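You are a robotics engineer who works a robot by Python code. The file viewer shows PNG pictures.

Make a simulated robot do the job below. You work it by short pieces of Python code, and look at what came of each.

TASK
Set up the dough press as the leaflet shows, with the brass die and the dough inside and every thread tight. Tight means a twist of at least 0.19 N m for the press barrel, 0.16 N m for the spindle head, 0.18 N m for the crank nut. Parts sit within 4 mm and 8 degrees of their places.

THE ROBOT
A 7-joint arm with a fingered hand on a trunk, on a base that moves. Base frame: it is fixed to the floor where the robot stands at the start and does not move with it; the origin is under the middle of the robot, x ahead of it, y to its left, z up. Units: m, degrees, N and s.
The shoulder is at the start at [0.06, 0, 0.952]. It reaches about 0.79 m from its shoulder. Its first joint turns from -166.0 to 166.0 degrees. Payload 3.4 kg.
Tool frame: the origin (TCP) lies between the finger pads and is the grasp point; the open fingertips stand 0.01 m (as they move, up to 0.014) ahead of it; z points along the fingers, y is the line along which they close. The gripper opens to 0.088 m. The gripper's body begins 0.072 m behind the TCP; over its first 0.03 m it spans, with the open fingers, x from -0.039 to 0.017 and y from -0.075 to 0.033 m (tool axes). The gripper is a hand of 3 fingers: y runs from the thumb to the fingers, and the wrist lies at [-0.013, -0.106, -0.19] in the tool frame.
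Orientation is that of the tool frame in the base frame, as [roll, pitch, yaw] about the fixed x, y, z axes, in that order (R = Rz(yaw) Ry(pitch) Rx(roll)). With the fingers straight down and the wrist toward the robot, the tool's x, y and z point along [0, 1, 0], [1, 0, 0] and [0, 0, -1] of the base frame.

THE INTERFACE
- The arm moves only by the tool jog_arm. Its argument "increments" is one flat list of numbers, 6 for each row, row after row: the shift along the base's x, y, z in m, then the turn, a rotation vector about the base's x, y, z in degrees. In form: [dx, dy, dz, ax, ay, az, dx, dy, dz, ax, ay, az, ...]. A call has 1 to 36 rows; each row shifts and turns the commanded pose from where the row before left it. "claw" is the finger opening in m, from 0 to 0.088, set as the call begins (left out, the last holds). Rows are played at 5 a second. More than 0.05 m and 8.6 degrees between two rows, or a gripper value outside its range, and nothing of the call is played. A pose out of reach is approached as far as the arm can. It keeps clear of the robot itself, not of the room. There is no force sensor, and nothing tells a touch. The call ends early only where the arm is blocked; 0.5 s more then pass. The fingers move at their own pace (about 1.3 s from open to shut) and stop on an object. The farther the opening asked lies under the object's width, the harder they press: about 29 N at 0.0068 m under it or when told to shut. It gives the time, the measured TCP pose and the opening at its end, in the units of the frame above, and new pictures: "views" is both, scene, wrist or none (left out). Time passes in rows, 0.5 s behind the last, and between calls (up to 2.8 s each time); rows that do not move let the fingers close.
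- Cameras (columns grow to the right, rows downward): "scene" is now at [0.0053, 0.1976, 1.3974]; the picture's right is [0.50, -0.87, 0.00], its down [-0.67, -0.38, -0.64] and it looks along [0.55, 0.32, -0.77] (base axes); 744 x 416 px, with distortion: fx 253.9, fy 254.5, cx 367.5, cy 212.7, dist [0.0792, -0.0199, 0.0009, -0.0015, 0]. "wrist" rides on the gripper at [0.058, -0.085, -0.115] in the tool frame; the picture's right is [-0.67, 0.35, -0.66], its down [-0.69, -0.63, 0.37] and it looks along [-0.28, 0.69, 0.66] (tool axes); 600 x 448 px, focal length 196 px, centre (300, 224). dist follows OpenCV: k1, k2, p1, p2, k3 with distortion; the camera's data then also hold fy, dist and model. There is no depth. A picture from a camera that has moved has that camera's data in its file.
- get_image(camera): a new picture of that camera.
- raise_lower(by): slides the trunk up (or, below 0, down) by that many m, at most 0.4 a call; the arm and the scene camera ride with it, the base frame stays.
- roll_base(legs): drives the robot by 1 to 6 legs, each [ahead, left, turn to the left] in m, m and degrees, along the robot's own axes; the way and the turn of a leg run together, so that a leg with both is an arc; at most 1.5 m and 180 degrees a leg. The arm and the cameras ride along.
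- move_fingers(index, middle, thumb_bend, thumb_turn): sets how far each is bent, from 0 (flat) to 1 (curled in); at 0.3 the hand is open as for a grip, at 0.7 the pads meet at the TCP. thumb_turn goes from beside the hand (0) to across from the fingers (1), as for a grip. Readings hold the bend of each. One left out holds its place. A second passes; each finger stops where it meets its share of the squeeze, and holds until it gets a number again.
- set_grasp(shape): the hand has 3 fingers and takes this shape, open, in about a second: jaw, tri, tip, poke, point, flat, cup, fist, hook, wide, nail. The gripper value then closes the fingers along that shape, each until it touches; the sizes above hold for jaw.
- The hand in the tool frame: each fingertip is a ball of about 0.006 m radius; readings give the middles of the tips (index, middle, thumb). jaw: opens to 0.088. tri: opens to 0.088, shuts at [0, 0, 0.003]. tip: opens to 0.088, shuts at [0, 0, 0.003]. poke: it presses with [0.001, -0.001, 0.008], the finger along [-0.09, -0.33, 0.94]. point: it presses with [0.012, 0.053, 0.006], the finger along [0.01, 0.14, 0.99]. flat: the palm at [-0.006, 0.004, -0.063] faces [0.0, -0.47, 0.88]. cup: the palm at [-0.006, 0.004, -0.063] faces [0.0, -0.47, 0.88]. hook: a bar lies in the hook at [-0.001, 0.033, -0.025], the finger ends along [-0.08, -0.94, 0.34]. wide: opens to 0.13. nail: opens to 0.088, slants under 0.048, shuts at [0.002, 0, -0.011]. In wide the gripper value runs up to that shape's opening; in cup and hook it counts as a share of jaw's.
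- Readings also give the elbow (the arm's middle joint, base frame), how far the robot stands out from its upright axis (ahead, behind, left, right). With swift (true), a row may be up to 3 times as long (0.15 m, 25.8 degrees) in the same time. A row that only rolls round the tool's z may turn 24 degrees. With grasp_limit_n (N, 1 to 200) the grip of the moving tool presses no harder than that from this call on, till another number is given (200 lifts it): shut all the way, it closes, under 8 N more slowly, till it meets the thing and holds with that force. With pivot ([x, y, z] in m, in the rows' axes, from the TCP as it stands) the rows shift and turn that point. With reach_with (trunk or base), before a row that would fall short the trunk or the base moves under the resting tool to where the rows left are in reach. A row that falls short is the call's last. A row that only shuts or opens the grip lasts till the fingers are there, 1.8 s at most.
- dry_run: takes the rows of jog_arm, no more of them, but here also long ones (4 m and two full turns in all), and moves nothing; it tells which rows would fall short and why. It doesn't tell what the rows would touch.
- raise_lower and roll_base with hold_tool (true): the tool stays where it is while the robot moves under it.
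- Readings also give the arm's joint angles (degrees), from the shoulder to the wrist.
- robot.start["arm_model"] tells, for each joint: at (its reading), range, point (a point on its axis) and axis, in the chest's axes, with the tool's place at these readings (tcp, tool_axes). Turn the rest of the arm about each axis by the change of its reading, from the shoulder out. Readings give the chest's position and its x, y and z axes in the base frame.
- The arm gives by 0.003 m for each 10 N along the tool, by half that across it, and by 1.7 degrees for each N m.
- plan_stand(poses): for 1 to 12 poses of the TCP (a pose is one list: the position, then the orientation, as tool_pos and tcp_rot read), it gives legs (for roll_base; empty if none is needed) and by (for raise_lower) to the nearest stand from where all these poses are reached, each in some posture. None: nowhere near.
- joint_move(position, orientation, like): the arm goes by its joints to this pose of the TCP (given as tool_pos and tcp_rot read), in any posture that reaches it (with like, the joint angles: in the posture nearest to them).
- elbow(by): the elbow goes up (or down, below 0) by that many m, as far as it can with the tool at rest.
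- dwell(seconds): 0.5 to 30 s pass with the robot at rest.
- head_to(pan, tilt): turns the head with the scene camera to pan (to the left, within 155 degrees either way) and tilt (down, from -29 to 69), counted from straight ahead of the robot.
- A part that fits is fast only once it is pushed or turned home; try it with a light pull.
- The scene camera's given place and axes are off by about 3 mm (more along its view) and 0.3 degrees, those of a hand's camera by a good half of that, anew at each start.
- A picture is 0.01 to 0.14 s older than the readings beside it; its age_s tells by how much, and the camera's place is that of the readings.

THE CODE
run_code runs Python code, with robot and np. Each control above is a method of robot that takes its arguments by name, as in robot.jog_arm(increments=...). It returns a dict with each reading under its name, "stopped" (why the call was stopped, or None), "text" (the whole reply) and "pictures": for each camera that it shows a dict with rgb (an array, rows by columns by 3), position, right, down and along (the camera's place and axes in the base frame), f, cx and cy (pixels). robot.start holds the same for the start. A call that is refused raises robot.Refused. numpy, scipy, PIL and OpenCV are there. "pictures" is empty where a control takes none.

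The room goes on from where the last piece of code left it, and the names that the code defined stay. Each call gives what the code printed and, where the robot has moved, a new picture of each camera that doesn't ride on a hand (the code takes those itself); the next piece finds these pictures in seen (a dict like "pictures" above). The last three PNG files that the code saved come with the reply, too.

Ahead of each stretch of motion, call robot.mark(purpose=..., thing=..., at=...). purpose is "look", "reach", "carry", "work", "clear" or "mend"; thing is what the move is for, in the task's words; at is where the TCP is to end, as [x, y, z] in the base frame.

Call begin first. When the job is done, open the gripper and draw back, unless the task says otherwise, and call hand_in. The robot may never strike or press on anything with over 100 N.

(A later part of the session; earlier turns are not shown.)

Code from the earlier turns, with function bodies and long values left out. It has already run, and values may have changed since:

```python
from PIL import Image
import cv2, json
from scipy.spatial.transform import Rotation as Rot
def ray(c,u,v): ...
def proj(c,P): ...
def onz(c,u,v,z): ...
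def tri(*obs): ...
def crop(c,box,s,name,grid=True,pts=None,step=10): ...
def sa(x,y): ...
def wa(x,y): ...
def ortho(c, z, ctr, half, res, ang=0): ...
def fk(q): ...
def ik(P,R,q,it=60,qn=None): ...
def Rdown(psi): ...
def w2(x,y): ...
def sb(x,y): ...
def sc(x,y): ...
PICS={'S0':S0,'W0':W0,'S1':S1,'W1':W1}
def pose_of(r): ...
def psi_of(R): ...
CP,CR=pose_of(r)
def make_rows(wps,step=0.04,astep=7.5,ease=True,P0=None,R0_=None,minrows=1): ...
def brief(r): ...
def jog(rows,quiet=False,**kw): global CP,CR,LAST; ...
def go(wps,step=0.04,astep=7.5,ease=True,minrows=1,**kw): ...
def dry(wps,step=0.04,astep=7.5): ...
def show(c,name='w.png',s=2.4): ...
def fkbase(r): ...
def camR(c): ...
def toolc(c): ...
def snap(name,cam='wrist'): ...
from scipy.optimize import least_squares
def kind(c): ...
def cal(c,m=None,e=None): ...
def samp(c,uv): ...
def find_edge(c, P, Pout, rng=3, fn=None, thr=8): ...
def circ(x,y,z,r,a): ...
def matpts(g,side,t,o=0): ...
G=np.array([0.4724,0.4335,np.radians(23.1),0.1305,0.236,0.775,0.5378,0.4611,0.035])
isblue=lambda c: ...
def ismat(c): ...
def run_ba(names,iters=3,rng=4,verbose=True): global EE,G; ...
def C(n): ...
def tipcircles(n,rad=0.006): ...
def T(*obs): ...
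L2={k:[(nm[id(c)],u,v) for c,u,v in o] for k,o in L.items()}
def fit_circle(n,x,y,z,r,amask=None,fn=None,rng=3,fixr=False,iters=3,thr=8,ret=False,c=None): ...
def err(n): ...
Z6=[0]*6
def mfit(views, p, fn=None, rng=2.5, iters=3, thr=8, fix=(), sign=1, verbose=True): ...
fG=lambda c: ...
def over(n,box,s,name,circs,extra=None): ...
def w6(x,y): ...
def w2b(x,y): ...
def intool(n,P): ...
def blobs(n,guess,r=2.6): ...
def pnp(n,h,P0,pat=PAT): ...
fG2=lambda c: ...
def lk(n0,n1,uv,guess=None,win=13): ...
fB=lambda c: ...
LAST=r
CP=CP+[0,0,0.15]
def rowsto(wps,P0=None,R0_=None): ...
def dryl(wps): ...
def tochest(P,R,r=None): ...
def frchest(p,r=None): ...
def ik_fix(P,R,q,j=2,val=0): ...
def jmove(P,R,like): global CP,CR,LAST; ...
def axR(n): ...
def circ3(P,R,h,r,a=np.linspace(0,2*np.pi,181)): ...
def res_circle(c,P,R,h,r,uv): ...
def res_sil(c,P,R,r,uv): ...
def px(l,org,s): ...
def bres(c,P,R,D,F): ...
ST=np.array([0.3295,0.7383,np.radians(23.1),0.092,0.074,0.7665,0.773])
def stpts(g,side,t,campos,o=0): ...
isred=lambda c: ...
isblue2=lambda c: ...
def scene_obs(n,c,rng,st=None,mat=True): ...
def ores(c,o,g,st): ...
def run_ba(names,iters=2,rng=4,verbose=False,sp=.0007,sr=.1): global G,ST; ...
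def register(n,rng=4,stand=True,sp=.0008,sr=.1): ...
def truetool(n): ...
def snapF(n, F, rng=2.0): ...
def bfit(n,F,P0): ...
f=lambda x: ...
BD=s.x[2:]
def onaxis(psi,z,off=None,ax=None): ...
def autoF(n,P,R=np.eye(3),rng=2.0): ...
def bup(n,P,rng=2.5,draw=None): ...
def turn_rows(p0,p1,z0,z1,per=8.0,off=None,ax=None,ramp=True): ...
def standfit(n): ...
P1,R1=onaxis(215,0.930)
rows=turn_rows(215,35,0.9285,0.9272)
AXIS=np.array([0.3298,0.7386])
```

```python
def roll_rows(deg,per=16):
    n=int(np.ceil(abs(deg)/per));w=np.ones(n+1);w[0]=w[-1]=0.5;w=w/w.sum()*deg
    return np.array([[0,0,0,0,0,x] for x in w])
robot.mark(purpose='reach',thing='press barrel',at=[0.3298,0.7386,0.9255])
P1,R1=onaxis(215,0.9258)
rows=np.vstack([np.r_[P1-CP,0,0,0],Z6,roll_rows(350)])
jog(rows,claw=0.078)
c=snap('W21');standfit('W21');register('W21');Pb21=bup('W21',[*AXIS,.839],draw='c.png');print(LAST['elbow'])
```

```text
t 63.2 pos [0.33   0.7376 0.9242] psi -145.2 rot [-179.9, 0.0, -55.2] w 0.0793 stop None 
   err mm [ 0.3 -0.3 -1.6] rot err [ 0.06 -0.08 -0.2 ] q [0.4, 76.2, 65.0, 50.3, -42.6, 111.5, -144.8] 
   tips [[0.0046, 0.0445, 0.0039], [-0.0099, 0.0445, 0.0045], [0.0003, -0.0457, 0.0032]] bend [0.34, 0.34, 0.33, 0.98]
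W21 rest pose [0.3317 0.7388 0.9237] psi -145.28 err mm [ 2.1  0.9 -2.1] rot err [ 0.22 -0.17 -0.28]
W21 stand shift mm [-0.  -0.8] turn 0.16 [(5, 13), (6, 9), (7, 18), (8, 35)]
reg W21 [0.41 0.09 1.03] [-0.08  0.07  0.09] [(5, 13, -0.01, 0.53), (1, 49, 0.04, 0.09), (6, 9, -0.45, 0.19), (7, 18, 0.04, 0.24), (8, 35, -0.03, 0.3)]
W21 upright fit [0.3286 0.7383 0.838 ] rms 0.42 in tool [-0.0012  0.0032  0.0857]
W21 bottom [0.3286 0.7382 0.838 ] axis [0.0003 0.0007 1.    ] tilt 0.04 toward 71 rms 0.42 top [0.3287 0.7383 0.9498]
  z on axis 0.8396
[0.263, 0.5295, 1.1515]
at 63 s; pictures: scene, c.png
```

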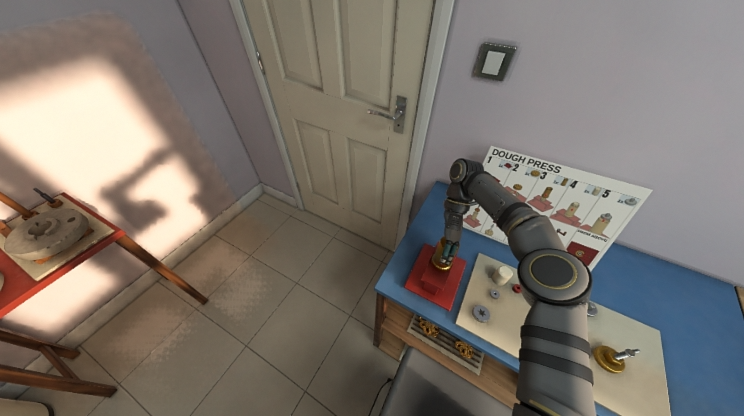

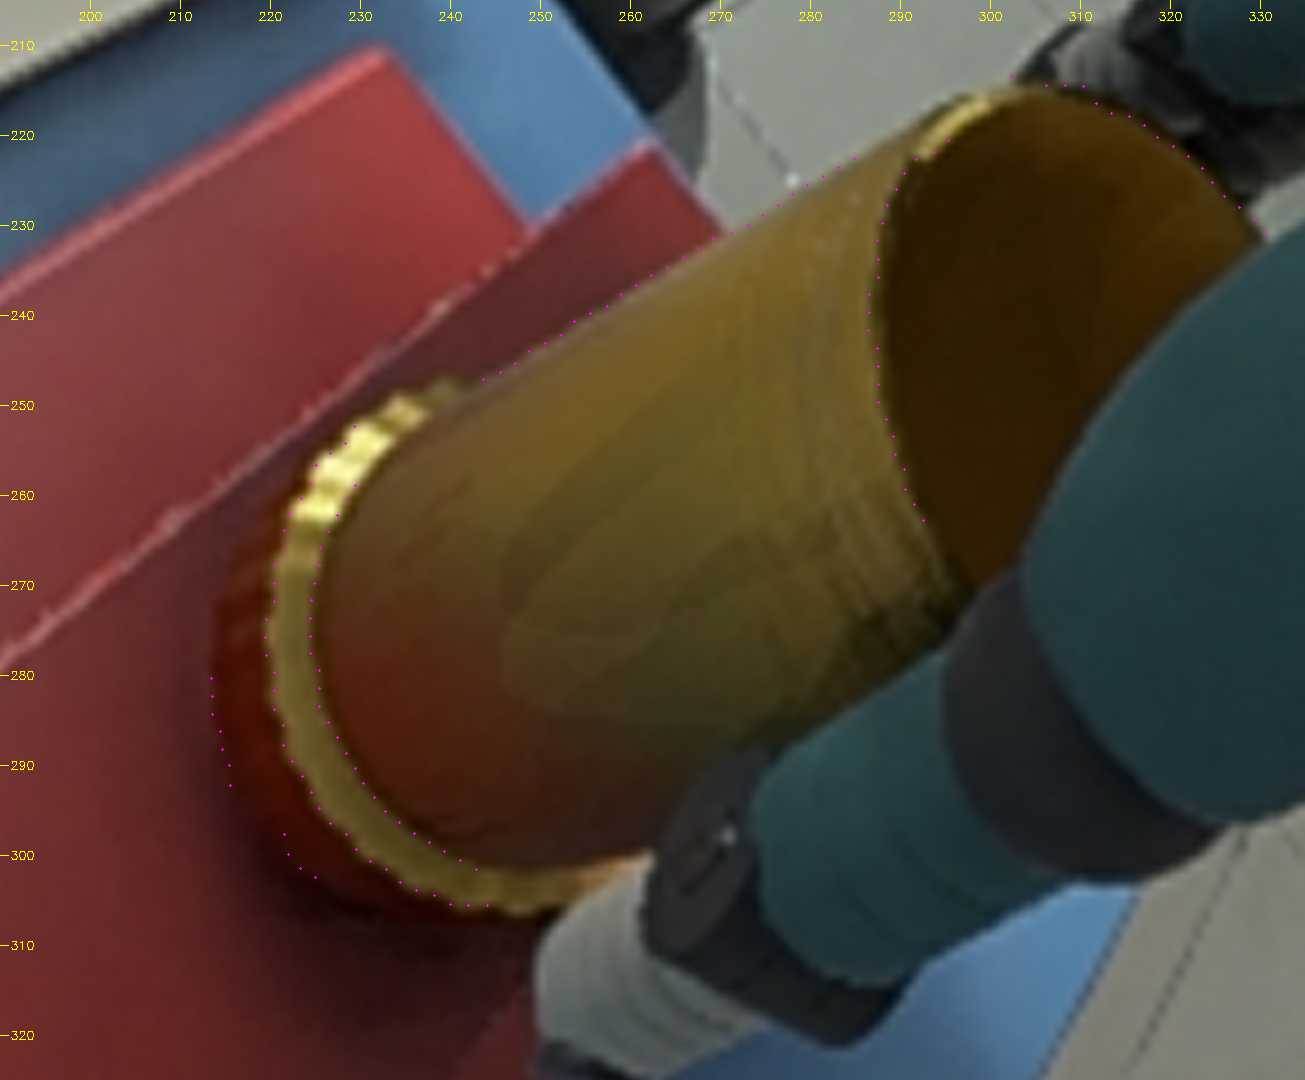

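```python
AXIS=np.array([0.3296,0.7385]);CNT=[21]
def nxt():
    CNT[0]+=1;return 'W%d'%CNT[0]
import io,contextlib
def quiet(f,*a,**k):
    with contextlib.redirect_stdout(io.StringIO()): return f(*a,**k)
def state(n):
    st=quiet(standfit,n);quiet(register,n)
    P,R=pose_of(LAST);Pc,Rc=toolc(PICS[n]);Rr=toolc(C(n))[1]@toolc(cal(PICS[n]))[1].T@Rc
    ez=[np.degrees(Rot.from_matrix(X@CR.T).as_rotvec()[2]) for X in (R,Rc,Rr)]
    print(n,'psi %.0f'%psi_of(CR),'yaw lag',np.round(ez,2),'dz mm %.1f %.1f'%((P-CP)[2]*1e3,(Pc-CP)[2]*1e3),'stand turn %.2f'%np.degrees(st[2]-ST[2]),'shift',((st[:2]-ST[:2])*1e3).round(1),'w',LAST['width'],'tips x',[t[0] for t in LAST['fingertips']],LAST['stopped'])
    return np.mean(ez[:2]),np.degrees(st[2]-ST[2])
def screw(p0,p1,z0,pitch,chunk,lag=0.4,**kw):
    p=p0;z=z0;names=[]
    while p>p1+1:
        pn=max(p-chunk,p1);zn=z-pitch*(p-pn)/360
        jog(turn_rows(p,pn,z,zn,per=8.2,ramp=False,**kw),quiet=True);p,z=pn,zn
        n=nxt();quiet(snap,n);names.append(n);e,t=state(n)
        if e>lag or abs(t)>1.5 or LAST['stopped']: break
    return p,z,names
robot.mark(purpose='work',thing='press barrel',at=[0.3296,0.7385,0.923])
jog(Z6,claw=0.0,grasp_limit_n=18)
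n=nxt();quiet(snap,n);state(n)
p,z,names=screw(215,-110,0.9252,0.0033,41)
print(p,z);bup(names[-1],[*AXIS,.837],draw='c.png')
```

```text
t 65.5 pos [0.3298 0.7381 0.9241] psi -145.2 rot [-179.8, -0.1, -55.2] w 0.0434 stop None 
   err mm [ 0.1  0.2 -1.7] rot err [ 0.03 -0.22 -0.2 ] q [0.3, 76.1, 64.9, 50.2, -42.6, 111.4, -144.8] 
   tips [[0.0052, 0.0301, 0.0028], [-0.0099, 0.0281, 0.0032], [0.0006, -0.0292, 0.0027]] bend [0.49, 0.5, 0.51, 1.0]
W22 psi -145 yaw lag [-0.2  -0.32 -0.27] dz mm -1.7 -2.2 stand turn -0.12 shift [ 0.3 -0.2] w 0.0434 tips x [0.0052, -0.0099, 0.0006] None
W23 psi 174 yaw lag [-0.   -0.17  0.12] dz mm -1.9 -1.2 stand turn -0.47 shift [0.6 0.8] w 0.0434 tips x [0.0052, -0.0099, -0.0007] None
W24 psi 133 yaw lag [-0.1  -0.15 -0.06] dz mm -1.6 -1.3 stand turn -0.21 shift [-1.3  0.5] w 0.0431 tips x [0.0044, -0.0103, -0.0007] None
W25 psi 92 yaw lag [0.2  0.09 0.25] dz mm -1.6 0.2 stand turn -0.26 shift [0.  0.8] w 0.0431 tips x [0.0044, -0.0103, -0.0007] None
W26 psi 51 yaw lag [-0.   -0.04  0.06] dz mm -1.3 -1.5 stand turn -0.16 shift [ 0.7 -0.7] w 0.042 tips x [0.0041, -0.0092, -0.0007] None
W27 psi 10 yaw lag [ 0.1  -0.1   0.12] dz mm -0.9 -2.5 stand turn -0.02 shift [-0.2  0.5] w 0.0419 tips x [0.0041, -0.0092, -0.0007] None
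W28 psi -31 yaw lag [-0.1  -0.19  0.03] dz mm -1.6 -1.3 stand turn 0.22 shift [0.8 0. ] w 0.0419 tips x [0.0041, -0.0099, 0.0] None
W29 psi -72 yaw lag [-0.   -0.12 -0.01] dz mm 0.2 0.0 stand turn -0.31 shift [-0.3  0.8] w 0.0424 tips x [0.0035, -0.01, 0.0] None
W30 psi -110 yaw lag [ 0.1  -0.11  0.2 ] dz mm -1.1 -2.2 stand turn 0.26 shift [-1.   0.6] w 0.0422 tips x [0.0055, -0.01, 0.0001] None
-110 0.9222208333333333
W30 upright fit [0.33   0.7389 0.8366] rms 0.49 in tool [-0.0004  0.0001  0.0834]
W30 bottom [0.3299 0.7388 0.8357] axis [-0.0046 -0.0054  1.    ] tilt 0.41 toward -131 rms 0.47 top [0.3294 0.7382 0.9474]
  z on axis 0.8359
at 78 s; pictures: scene, c.png
```

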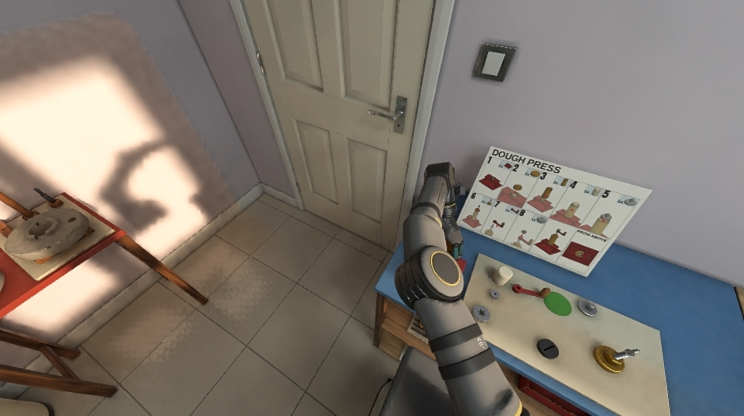

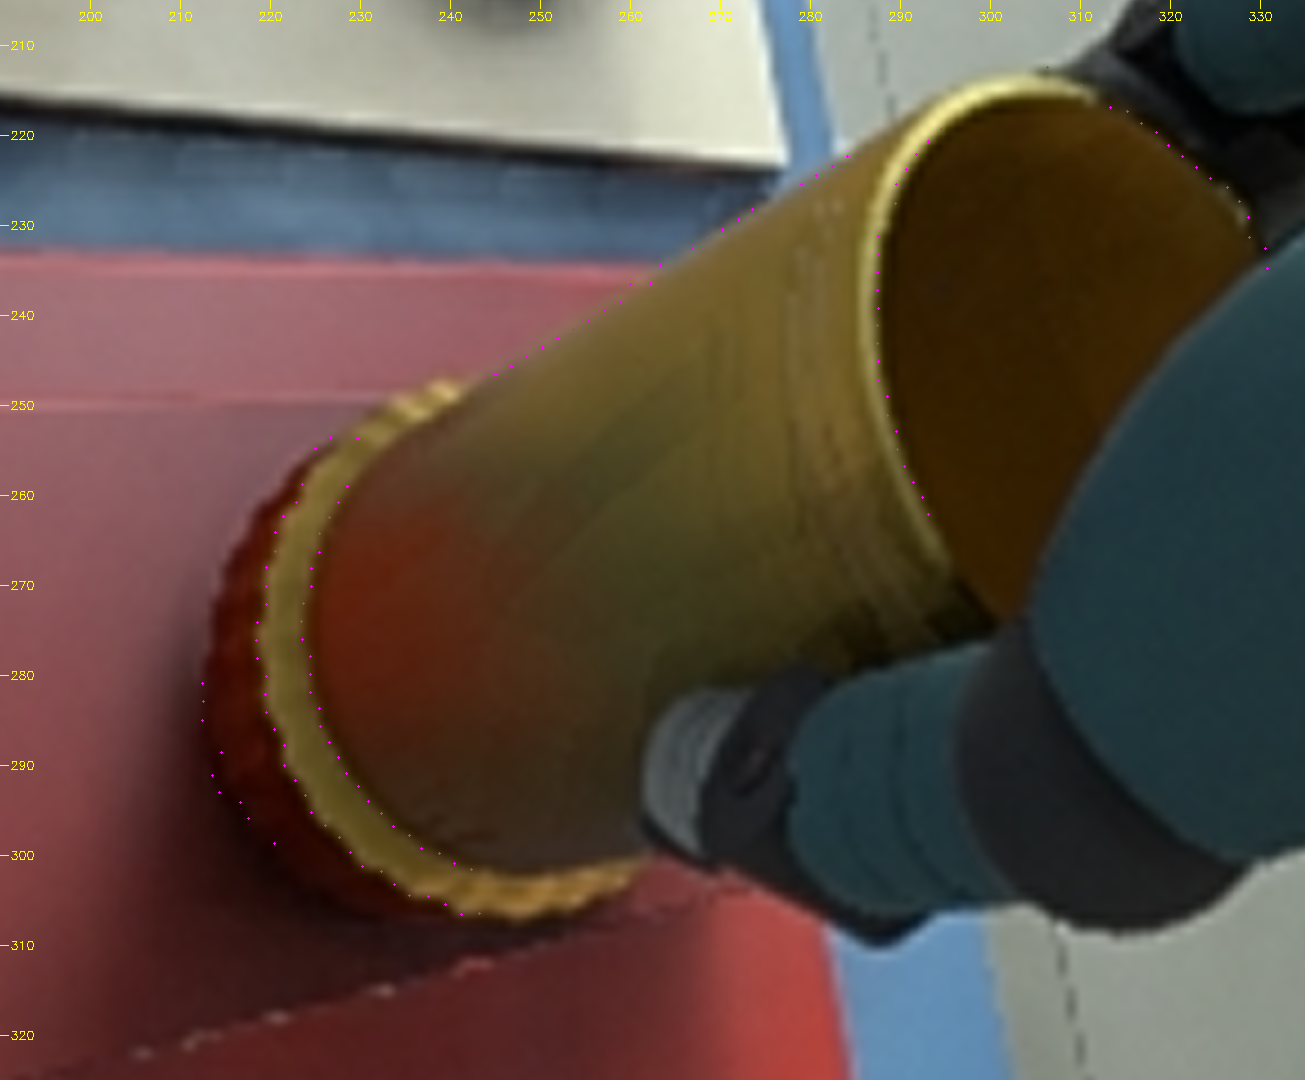

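```python
def unwrap(n,P,h,r0,r1,span=(-80,80),rel='tool',res=0.2,nr=50):
    c=C(n);ps=psi_of(toolc(PICS[n])[1])+146 if rel=='tool' else rel
    a=np.radians(ps+np.arange(span[0],span[1],res));rr=np.linspace(r0,r1,nr)
    X=np.stack([P[0]+rr[:,None]*np.cos(a),P[1]+rr[:,None]*np.sin(a),np.full((nr,len(a)),P[2]+h)],-1)
    uv=proj(c,X.reshape(-1,3)).reshape(nr,len(a),2).astype(np.float32)
    return cv2.remap(np.ascontiguousarray(PICS[n]['rgb']),uv[...,0],uv[...,1],cv2.INTER_CUBIC)
def bz(n,z0):
    P=quiet(bup,n,[*AXIS,z0]);F=autoF(n,P,rng=1.5);c=C(n)
    s=least_squares(lambda x:bres(c,np.r_[AXIS,x],np.eye(3),BD,F),[P[2]],x_scale=1e-3,loss='soft_l1',f_scale=0.4);return P,s.x[0]
ims=[]
for n in ['W18','W19','W20','W22']+names:
    P,zz=bz(n,.838);print(n,P,round(zz,4),intool(n,P))
    im=unwrap(n,P,BD[4],0.024,0.036,res=0.12,nr=90);im=np.clip((im/255.)**0.7*255*1.2,0,255).astype(np.uint8);cv2.putText(im,n,(5,15),0,0.5,(255,255,255),1);ims.append(im)
Image.fromarray(np.vstack(ims)).save('a.png')
```

```text
W18 [0.3313 0.7387 0.8386] 0.8413 [-0.0021  0.0012  0.0894]
W19 [0.3306 0.7376 0.8386] 0.8405 [-0.0015  0.0013  0.0885]
W20 [0.3293 0.738  0.8395] 0.8403 [-0.0032  0.0004  0.086 ]
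W22 [0.3286 0.7382 0.8381] 0.8394 [-0.0007  0.0035  0.0855]
W23 [0.3291 0.7384 0.8382] 0.8387 [0.001  0.0026 0.0854]
W24 [0.3297 0.7392 0.8371] 0.8379 [-0.001   0.0001  0.0861]
W25 [0.3305 0.7394 0.8385] 0.8401 [0.0008 0.0004 0.0857]
W26 [0.3309 0.7392 0.8378] 0.8397 [ 0.0008 -0.0003  0.0844]
W27 [0.3305 0.7382 0.8373] 0.8386 [-0.001   0.001   0.0836]
W28 [0.3303 0.7383 0.8379] 0.8384 [-0.0003  0.0005  0.0837]
W29 [0.3301 0.7389 0.8378] 0.8371 [ 0.0002 -0.      0.0848]
W30 [0.33   0.7389 0.8368] 0.8359 [-0.0004  0.      0.0833]
at 78 s; pictures: a.png
```

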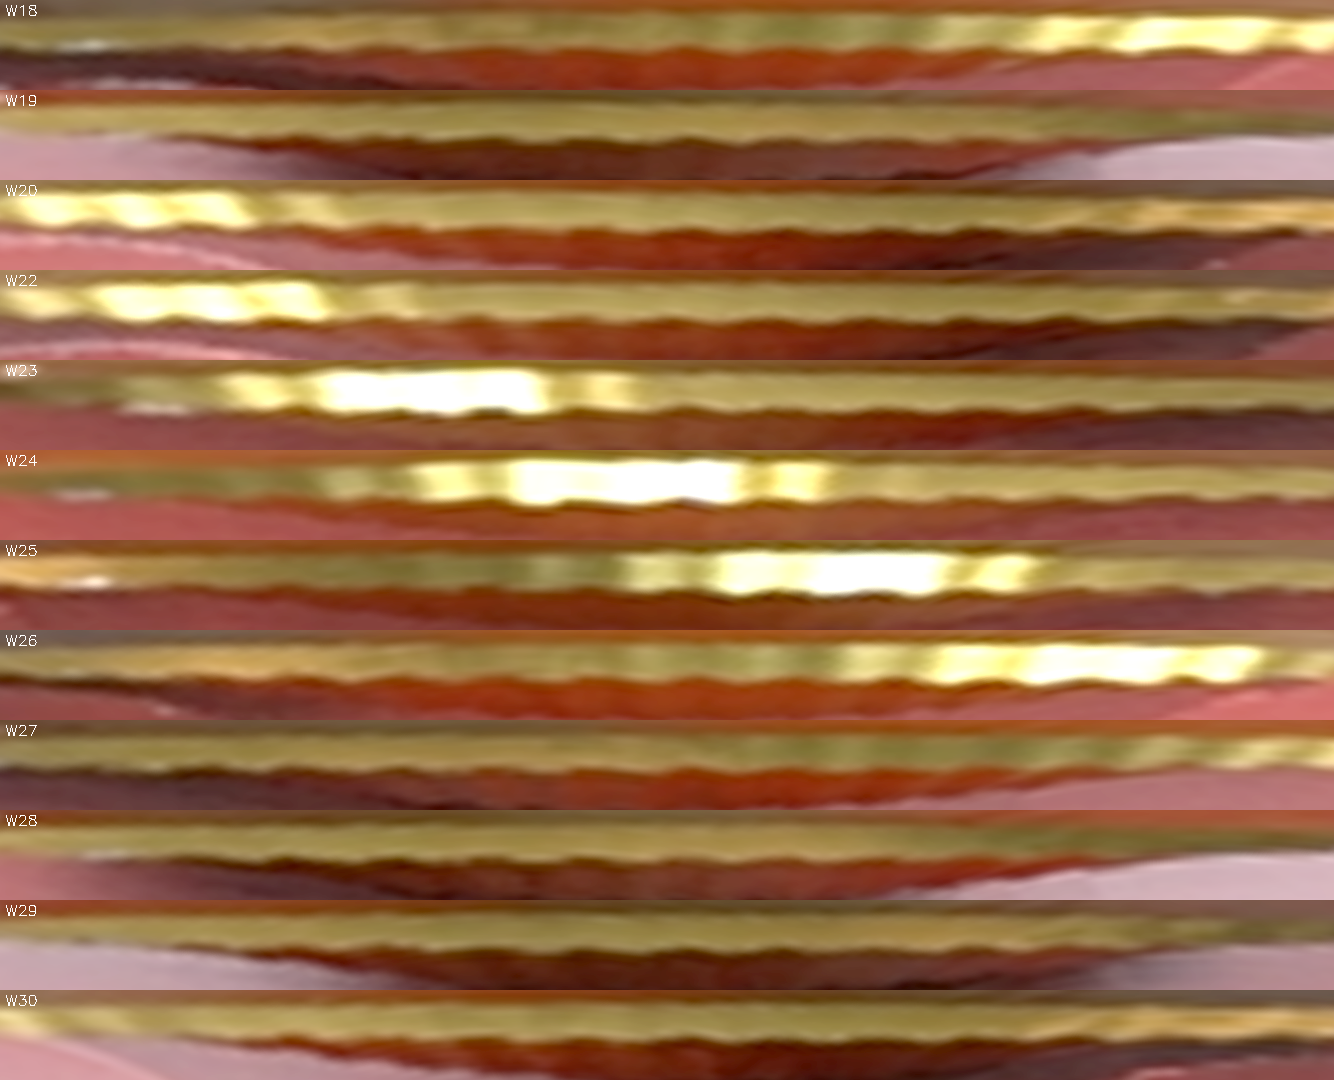

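```python
def kphase(n,P,h,r,N=28,span=(-40,45),dr=0.002,fn=lambda im:im[...,1]):
    im=fn(unwrap(n,P,h,r-dr,r+dr,span=span,res=0.25,nr=21).astype(float));a=np.arange(span[0],span[1],0.25)[:im.shape[1]]
    lo=im[-3:].mean(0);hi=im[:3].mean(0);prof=np.clip((im-lo)/(hi-lo+1e-6),0,1).mean(0)
    prof=prof-np.polyval(np.polyfit(a,prof,3),a);w=np.hanning(len(a));zc=(prof*w*np.exp(-1j*np.radians(a)*N)).sum()/w.sum()*2
    return round(float((-np.degrees(np.angle(zc))/N)%(360/N)),1),round(float(abs(zc)),3)
for n in ['W18','W19','W20','W22']+names:
    P,zz=bz(n,.838);print(n,[kphase(n,P,BD[4],BD[5],N) for N in (26,28,30)])
```

```text
W18 [(8.9, 0.032), (8.7, 0.056), (8.3, 0.07)]
W19 [(9.5, 0.04), (8.9, 0.067), (8.4, 0.081)]
W20 [(9.4, 0.027), (9.1, 0.051), (8.7, 0.067)]
W22 [(7.2, 0.033), (6.9, 0.062), (6.6, 0.078)]
W23 [(9.8, 0.041), (9.0, 0.069), (8.4, 0.085)]
W24 [(8.9, 0.026), (8.0, 0.052), (7.5, 0.072)]
W25 [(8.8, 0.037), (8.1, 0.058), (7.7, 0.071)]
W26 [(10.3, 0.029), (9.9, 0.061), (9.4, 0.083)]
W27 [(10.2, 0.031), (9.5, 0.058), (9.0, 0.076)]
W28 [(9.1, 0.035), (8.4, 0.064), (7.9, 0.082)]
W29 [(9.3, 0.026), (8.6, 0.051), (8.1, 0.07)]
W30 [(9.1, 0.038), (8.4, 0.062), (7.9, 0.076)]
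at 78 s; pictures: none, as the robot has not moved
```

```python
P,zz=bz('W26',.838);print([kphase('W26',P,BD[4],BD[5],N) for N in (30,31,32,33,34,36)])
robot.mark(purpose='reach',thing='press barrel',at=[0.3296,0.7385,0.922])
P1,R1=onaxis(200,0.9228)
jog(np.vstack([np.r_[P1-CP,0,0,0],Z6,roll_rows(310)]),claw=0.078)
robot.mark(purpose='work',thing='press barrel',at=[0.3296,0.7385,0.920])
jog(Z6,claw=0.0,grasp_limit_n=18,quiet=True)
n=nxt();quiet(snap,n);state(n)
def bknurl(n):
    P,zz=bz(n,.836);ph=kphase(n,P,BD[4],BD[5],32);print('    z %.4f %.4f'%(P[2],zz),'knurl',ph);return ph[0]
def screw(p0,p1,z0,pitch,chunk,lag=0.4,kn=None,k0=None,per=11.25,**kw):
    p=p0;z=z0;names=[]
    while p>p1+1:
        pn=max(p-chunk,p1);zn=z-pitch*(p-pn)/360
        jog(turn_rows(p,pn,z,zn,per=8.2,ramp=False,**kw),quiet=True);p,z=pn,zn
        n=nxt();quiet(snap,n);names.append(n);e,t=state(n);slip=False
        if kn:
            k=kn(n);slip=k0 is not None and abs((k-k0+per/2)%per-per/2)>2.8;k0=k
        if e>lag or abs(t)>1.5 or LAST['stopped'] or slip: break
    return p,z,names
k0=bknurl(n)
p,z,names=screw(200,-115,0.9226,0.003,40,kn=bknurl,k0=k0)
print(p,z);bup(names[-1],[*AXIS,.835],draw='c.png')
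```

```text
[(9.4, 0.083), (9.2, 0.086), (9.0, 0.081), (8.7, 0.072), (8.5, 0.058), (8.0, 0.029)]
t 85.2 pos [0.3301 0.7381 0.9198] psi -160.0 rot [179.8, -0.2, -70.0] w 0.0792 stop None 
   err mm [ 0.8  0.2 -3. ] rot err [-0.26  0.12 -0.  ] q [4.6, 76.2, 65.6, 53.1, -37.2, 105.8, -132.3] 
   tips [[0.0051, 0.0458, 0.0036], [-0.009, 0.0455, 0.0031], [-0.0005, -0.0458, 0.0015]] bend [0.34, 0.35, 0.33, 0.98]
W31 psi -160 yaw lag [-0.   -0.08 -0.12] dz mm -3.0 -1.6 stand turn 0.07 shift [-0.5  0.2] w 0.0453 tips x [0.0055, -0.0094, -0.0002] None
    z 0.8363 0.8369 knurl (9.2, 0.063)
W32 psi 160 yaw lag [ 0.   -0.02 -0.  ] dz mm -3.0 -2.5 stand turn -0.07 shift [-0.7  0. ] w 0.0432 tips x [0.0048, -0.0099, -0.0015] None
    z 0.8348 0.8349 knurl (9.5, 0.078)
W33 psi 120 yaw lag [-0.3  -0.47 -0.3 ] dz mm -2.4 -3.1 stand turn -0.29 shift [0.3 0.5] w 0.0429 tips x [0.0048, -0.0109, 0.0007] None
    z 0.8353 0.8358 knurl (8.2, 0.063)
W34 psi 80 yaw lag [ 0.   -0.07  0.08] dz mm -2.2 -2.1 stand turn -0.24 shift [0.5 0.1] w 0.0427 tips x [0.0048, -0.0109, -0.0012] None
    z 0.8351 0.8365 knurl (10.5, 0.073)
W35 psi 40 yaw lag [ 0.1  -0.07  0.17] dz mm -2.0 -2.1 stand turn 0.02 shift [-0.5  1.5] w 0.0427 tips x [0.0048, -0.0109, -0.0012] None
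    z 0.8353 0.8371 knurl (9.3, 0.069)
W36 psi 0 yaw lag [0.1  0.02 0.18] dz mm -2.7 -2.4 stand turn -0.19 shift [-0.1  0.3] w 0.042 tips x [0.0048, -0.0091, -0.0012] None
    z 0.8347 0.8361 knurl (9.0, 0.067)
W37 psi -40 yaw lag [0.9  0.89 0.86] dz mm -2.1 -2.9 stand turn 0.80 shift [ 2.4 -4.9] w 0.0422 tips x [0.0067, -0.0077, -0.0042] None
    z 0.8332 0.8354 knurl (4.6, 0.005)
-40 0.9206000000000002
W37 upright fit [0.3311 0.7374 0.8327] rms 0.64 in tool [-0.0004  0.0021  0.085 ]
W37 bottom [0.3316 0.7378 0.8341] axis [-0.0199  0.0139  0.9997] tilt 1.39 toward 145 rms 0.63 top [0.3294 0.7393 0.9458]
  z on axis 0.8347
at 97 s; pictures: scene, c.png
```

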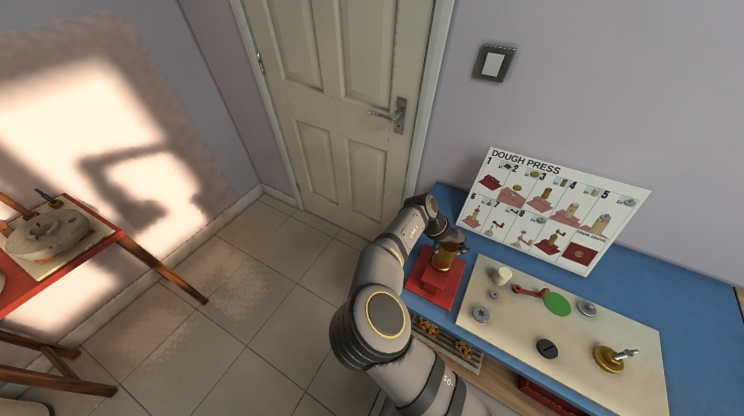

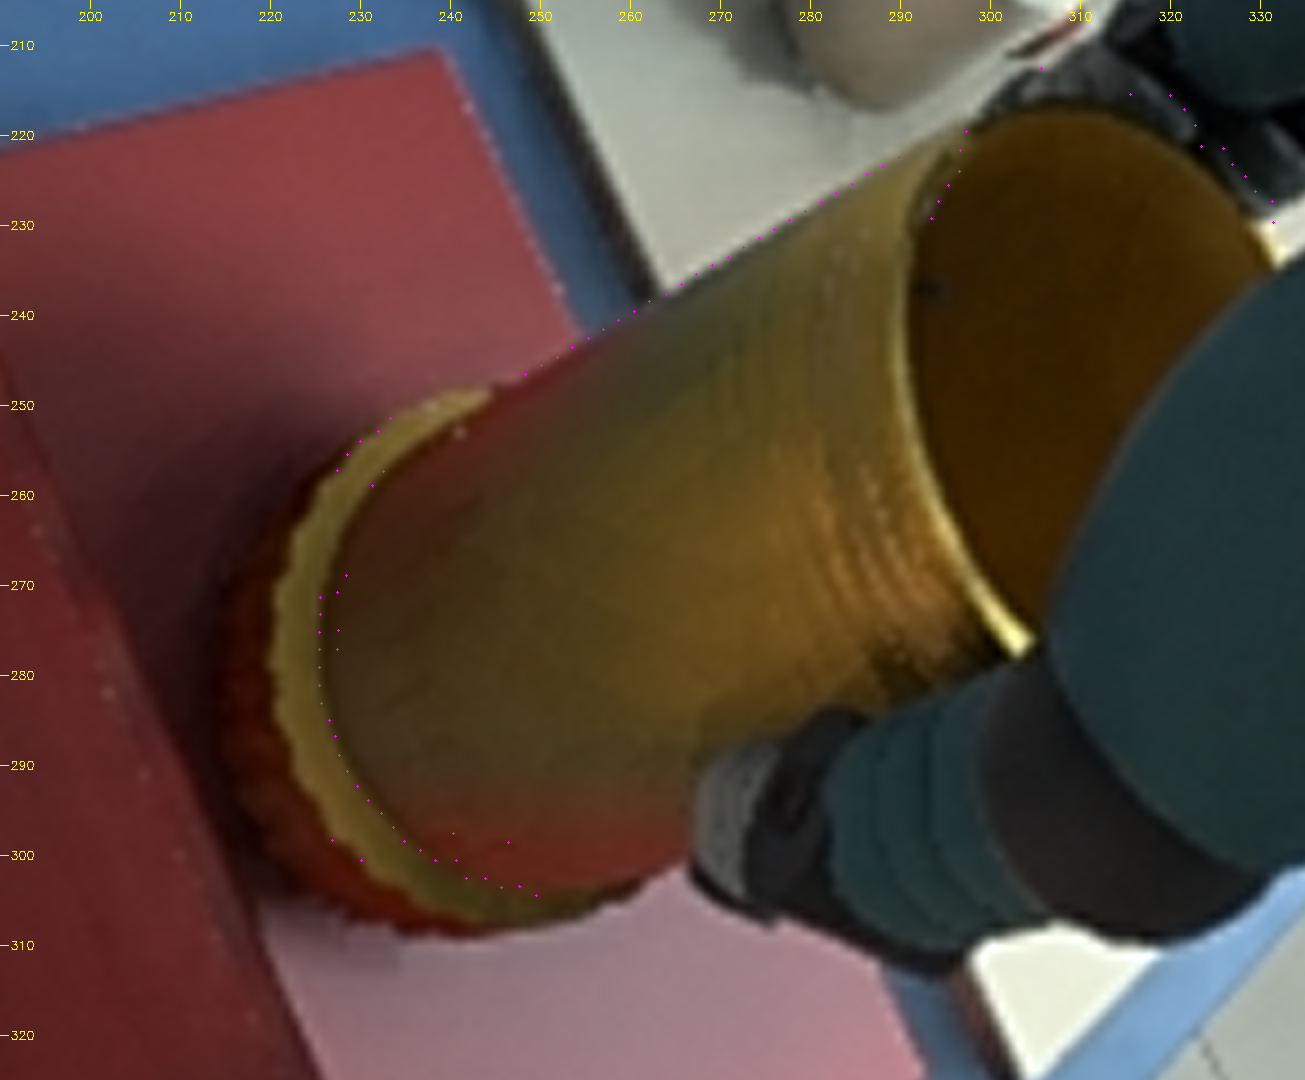

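```python
PICS['S8']=seen['scene'];brief(LAST)
def stand_search(n,st0,dth=range(-30,31,2)):
    best=None
    for d_ in dth:
        st=st0.copy();st[2]+=np.radians(d_);ob=[o for o in scene_obs(n,C(n),3,st,mat=False)];k=sum(len(o[2]) for o in ob)
        if best is None or k>best[0]: best=(k,st,d_)
    st=best[1]
    for it in range(4):
        obs=scene_obs(n,C(n),4 if it<2 else 2.5,st)
        f=lambda x:np.concatenate([ores(cal(PICS[n],e=x[:6]),o,G,np.r_[x[6:],ST[3:]])/0.7 for o in obs]+[x[:3]/.0008,x[3:6]/np.radians(.1),(x[6:]-st[:3])/[.01,.01,.2]])
        s=least_squares(f,np.r_[EE.get(n,np.zeros(6)),st[:3]],loss='soft_l1',f_scale=1.5,x_scale=1e-3);EE[n]=s.x[:6];st[:3]=s.x[6:]
    print(n,'stand',st[:2],'shift mm',((st[:2]-ST[:2])*1e3).round(1),'turn %.2f'%np.degrees(st[2]-ST[2]),[(o[1],len(o[2])) for o in obs if o[1]>4]);return st
EE['W37']=np.zeros(6)
sa_=stand_search('S8',ST);sb_=stand_search('W37',ST)
t=np.linspace(-1,1,30)
crop(PICS['S8'],(395,225,480,315),10,'a.png',pts=proj(C('S8'),np.vstack([stpts(sa_,k,t,C('S8')['position']) for k in range(4)])))
crop(PICS['W37'],(0,0,600,448),2.4,'w.png',step=50,pts=proj(C('W37'),np.vstack([stpts(sb_,k,t,C('W37')['position']) for k in range(4)])));
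```

```text
t 96.9 pos [0.3308 0.7395 0.9185] psi -39.1 rot [179.7, 0.2, 50.9] w 0.0422 stop None 
   err mm [ 0.5  0.9 -2.1] rot err [-0.35 -0.1   0.9 ] q [-88.4, 68.2, -72.5, 94.6, 29.9, 59.6, 79.3] 
   tips [[0.0067, 0.0282, 0.0034], [-0.0077, 0.029, 0.0044], [-0.0042, -0.0298, 0.0027]] bend [0.5, 0.49, 0.51, 1.0]
S8 stand [0.3302 0.7385] shift mm [0. 0.] turn 0.26 [(5, 14), (6, 35), (7, 30), (8, 35)]
W37 stand [0.3326 0.7336] shift mm [ 2.4 -4.9] turn 0.81 [(5, 35), (6, 12), (8, 10)]
at 97 s; pictures: a.png, w.png
```

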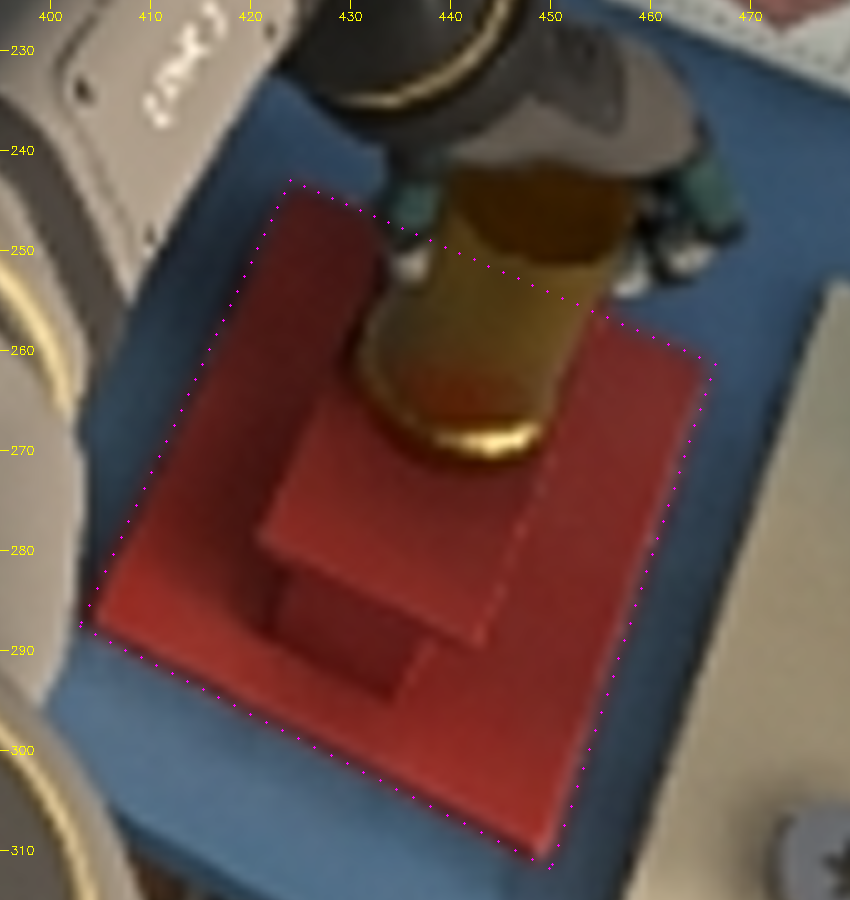

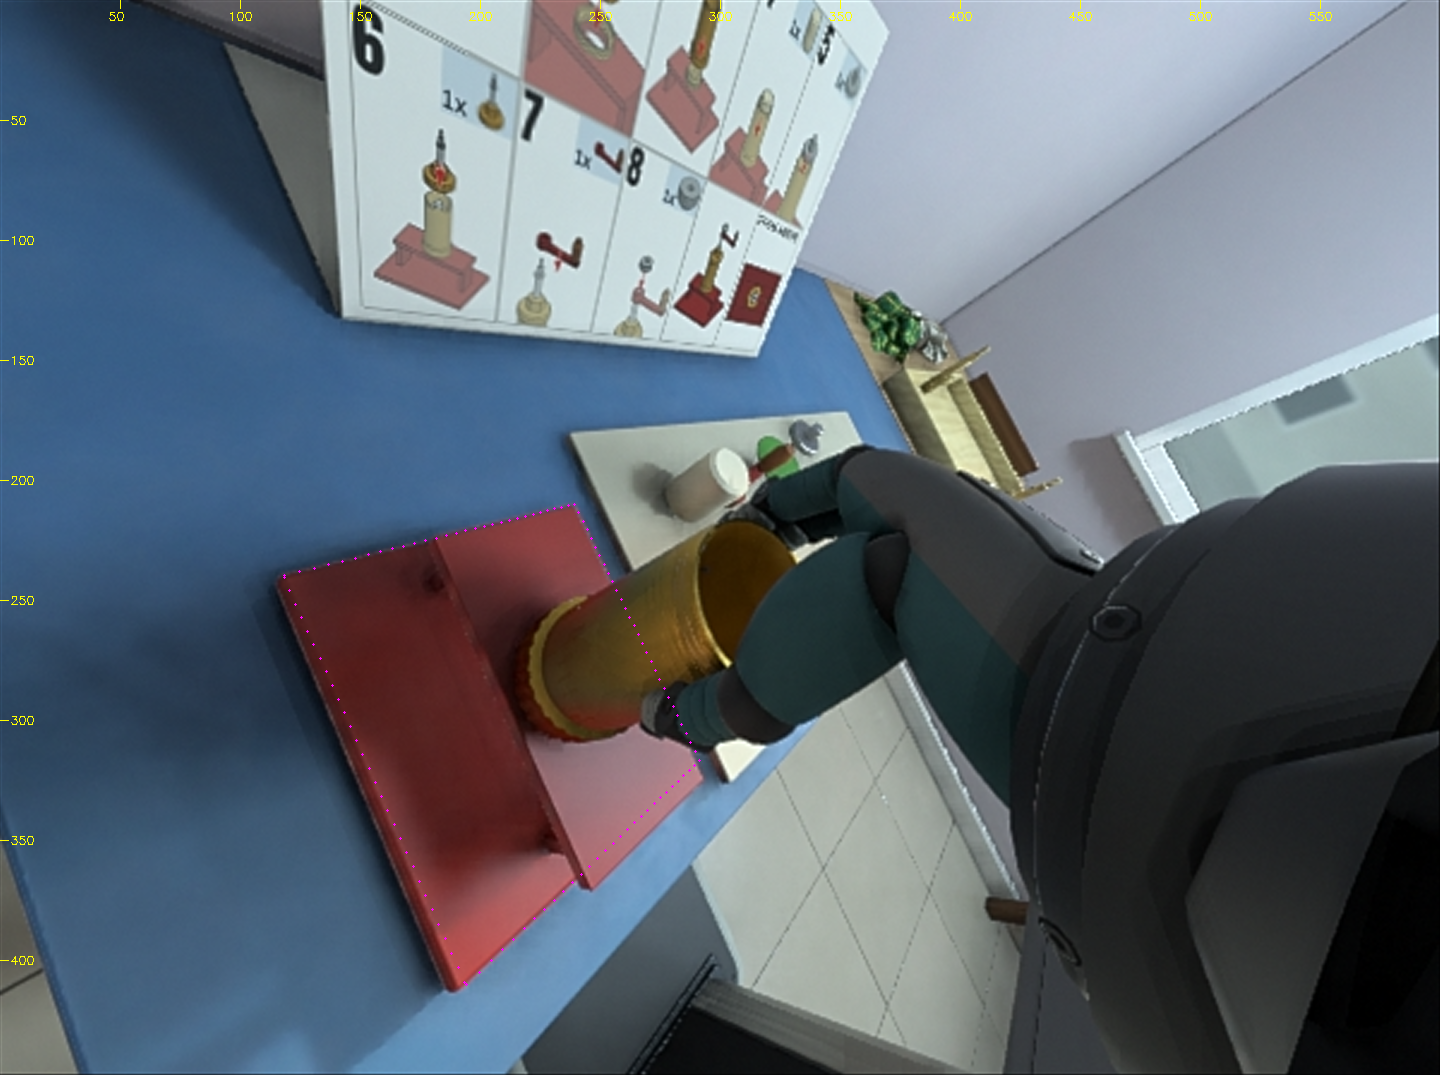

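```python
register('W36');print(T(*L2['dough top']))
DO=T(*L2['dough top'])[0]
robot.mark(purpose='clear',thing='press barrel',at=[0.33,0.7385,0.975])
rows=np.vstack([[0,0,0,0,0,0.8],Z6,[0,0,0.012,0,0,0],[0,0,0.022,0,0,2],[0,0,0.022,0,0,4]])
jog(rows,claw=0.072,quiet=True)
robot.mark(purpose='reach',thing='dough',at=[float(DO[0]),float(DO[1]),0.818])
wp=[([0.37,0.70,0.99],Rdown(-15)),([0.45,0.625,0.96],Rdown(20)),([DO[0],DO[1],0.90],Rdown(33)),([DO[0],DO[1],0.868],Rdown(35))]
dry(wp)
go(wp,step=0.035)
n=nxt();c=snap(n);register(n);show(c)
```

```text
reg W36 [ 0.23  0.01 -0.16] [ 0.06 -0.05 -0.14] [(5, 13, 0.09, 0.2), (1, 67, 0.03, 0.13), (6, 35, -0.01, 0.17), (7, 17, -0.04, 0.32), (3, 4, 0.28, 0.15), (8, 16, -0.05, 0.25), (4, 17, -0.28, 0.16)]
(array([0.4738, 0.6077, 0.824 ]), [0.0, 0.0005, 0.0006, 0.0004])
every row is in reach
fingertips at the last pose, as now bent (base frame): [[0.505, 0.636, 0.86], [0.513, 0.625, 0.861], [0.439, 0.583, 0.862]]
t 101.6 pos [0.4743 0.608  0.8641] psi 34.9 rot [179.8, 0.1, 124.9] w 0.0713 stop None 
   err mm [ 0.5  0.3 -3.9] rot err [ 0.03 -0.22 -0.1 ] q [22.6, 37.8, 22.4, 111.2, 27.4, -2.5, -48.4] 
   tips [[0.0046, 0.042, 0.0041], [-0.01, 0.0421, 0.0025], [-0.0004, -0.0425, 0.0014]] bend [0.37, 0.37, 0.38, 0.98]
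W38 rest pose [0.4752 0.6086 0.8654] psi 34.77 err mm [ 1.4  0.9 -2.6] rot err [-0.11 -0.13 -0.23]
reg W38 [-0.62  0.54  1.03] [ 0.14 -0.03 -0.08] [(0, 61, 0.05, 0.08), (5, 18, -0.08, 0.36), (8, 24, 0.02, 0.21), (4, 28, -0.04, 0.2)]
at 102 s; pictures: scene, w.png
```

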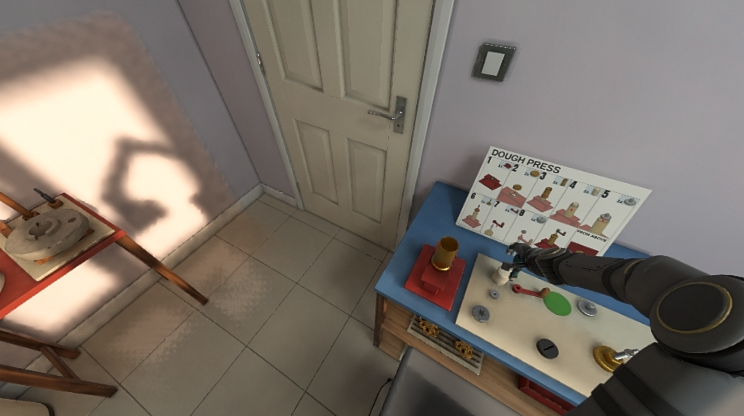

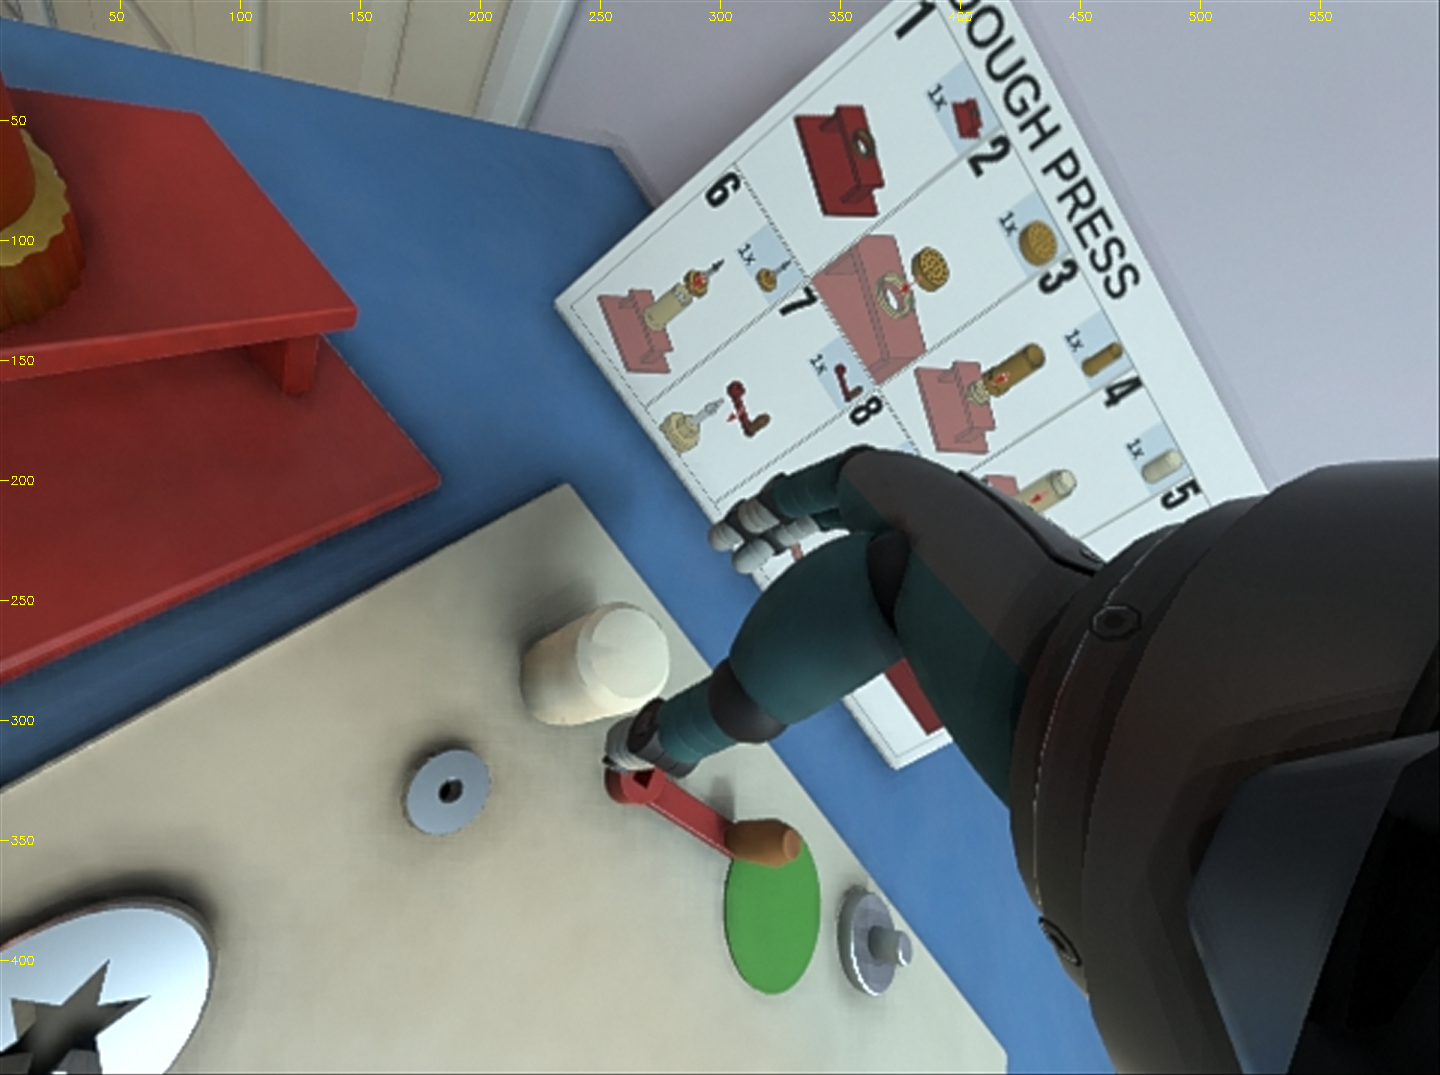

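```python
CP=CP+[0.0006,0.0004,-0.003]
over('W38',(205,235,295,315),13,'a.png',[(DO[0],DO[1],DO[2],0.017),(DO[0],DO[1],DO[2]-0.004,0.0205),(DO[0],DO[1],0.772,0.0205)])
over('W2',(185,175,240,225),16,'b.png',[(DO[0],DO[1],DO[2],0.017),(DO[0],DO[1],DO[2]-0.004,0.0205),(DO[0],DO[1],0.772,0.0205)])
crop(PICS['W38'],(0,40,90,150),8,'c.png');
```

```text
at 102 s; pictures: a.png, b.png, c.png
```

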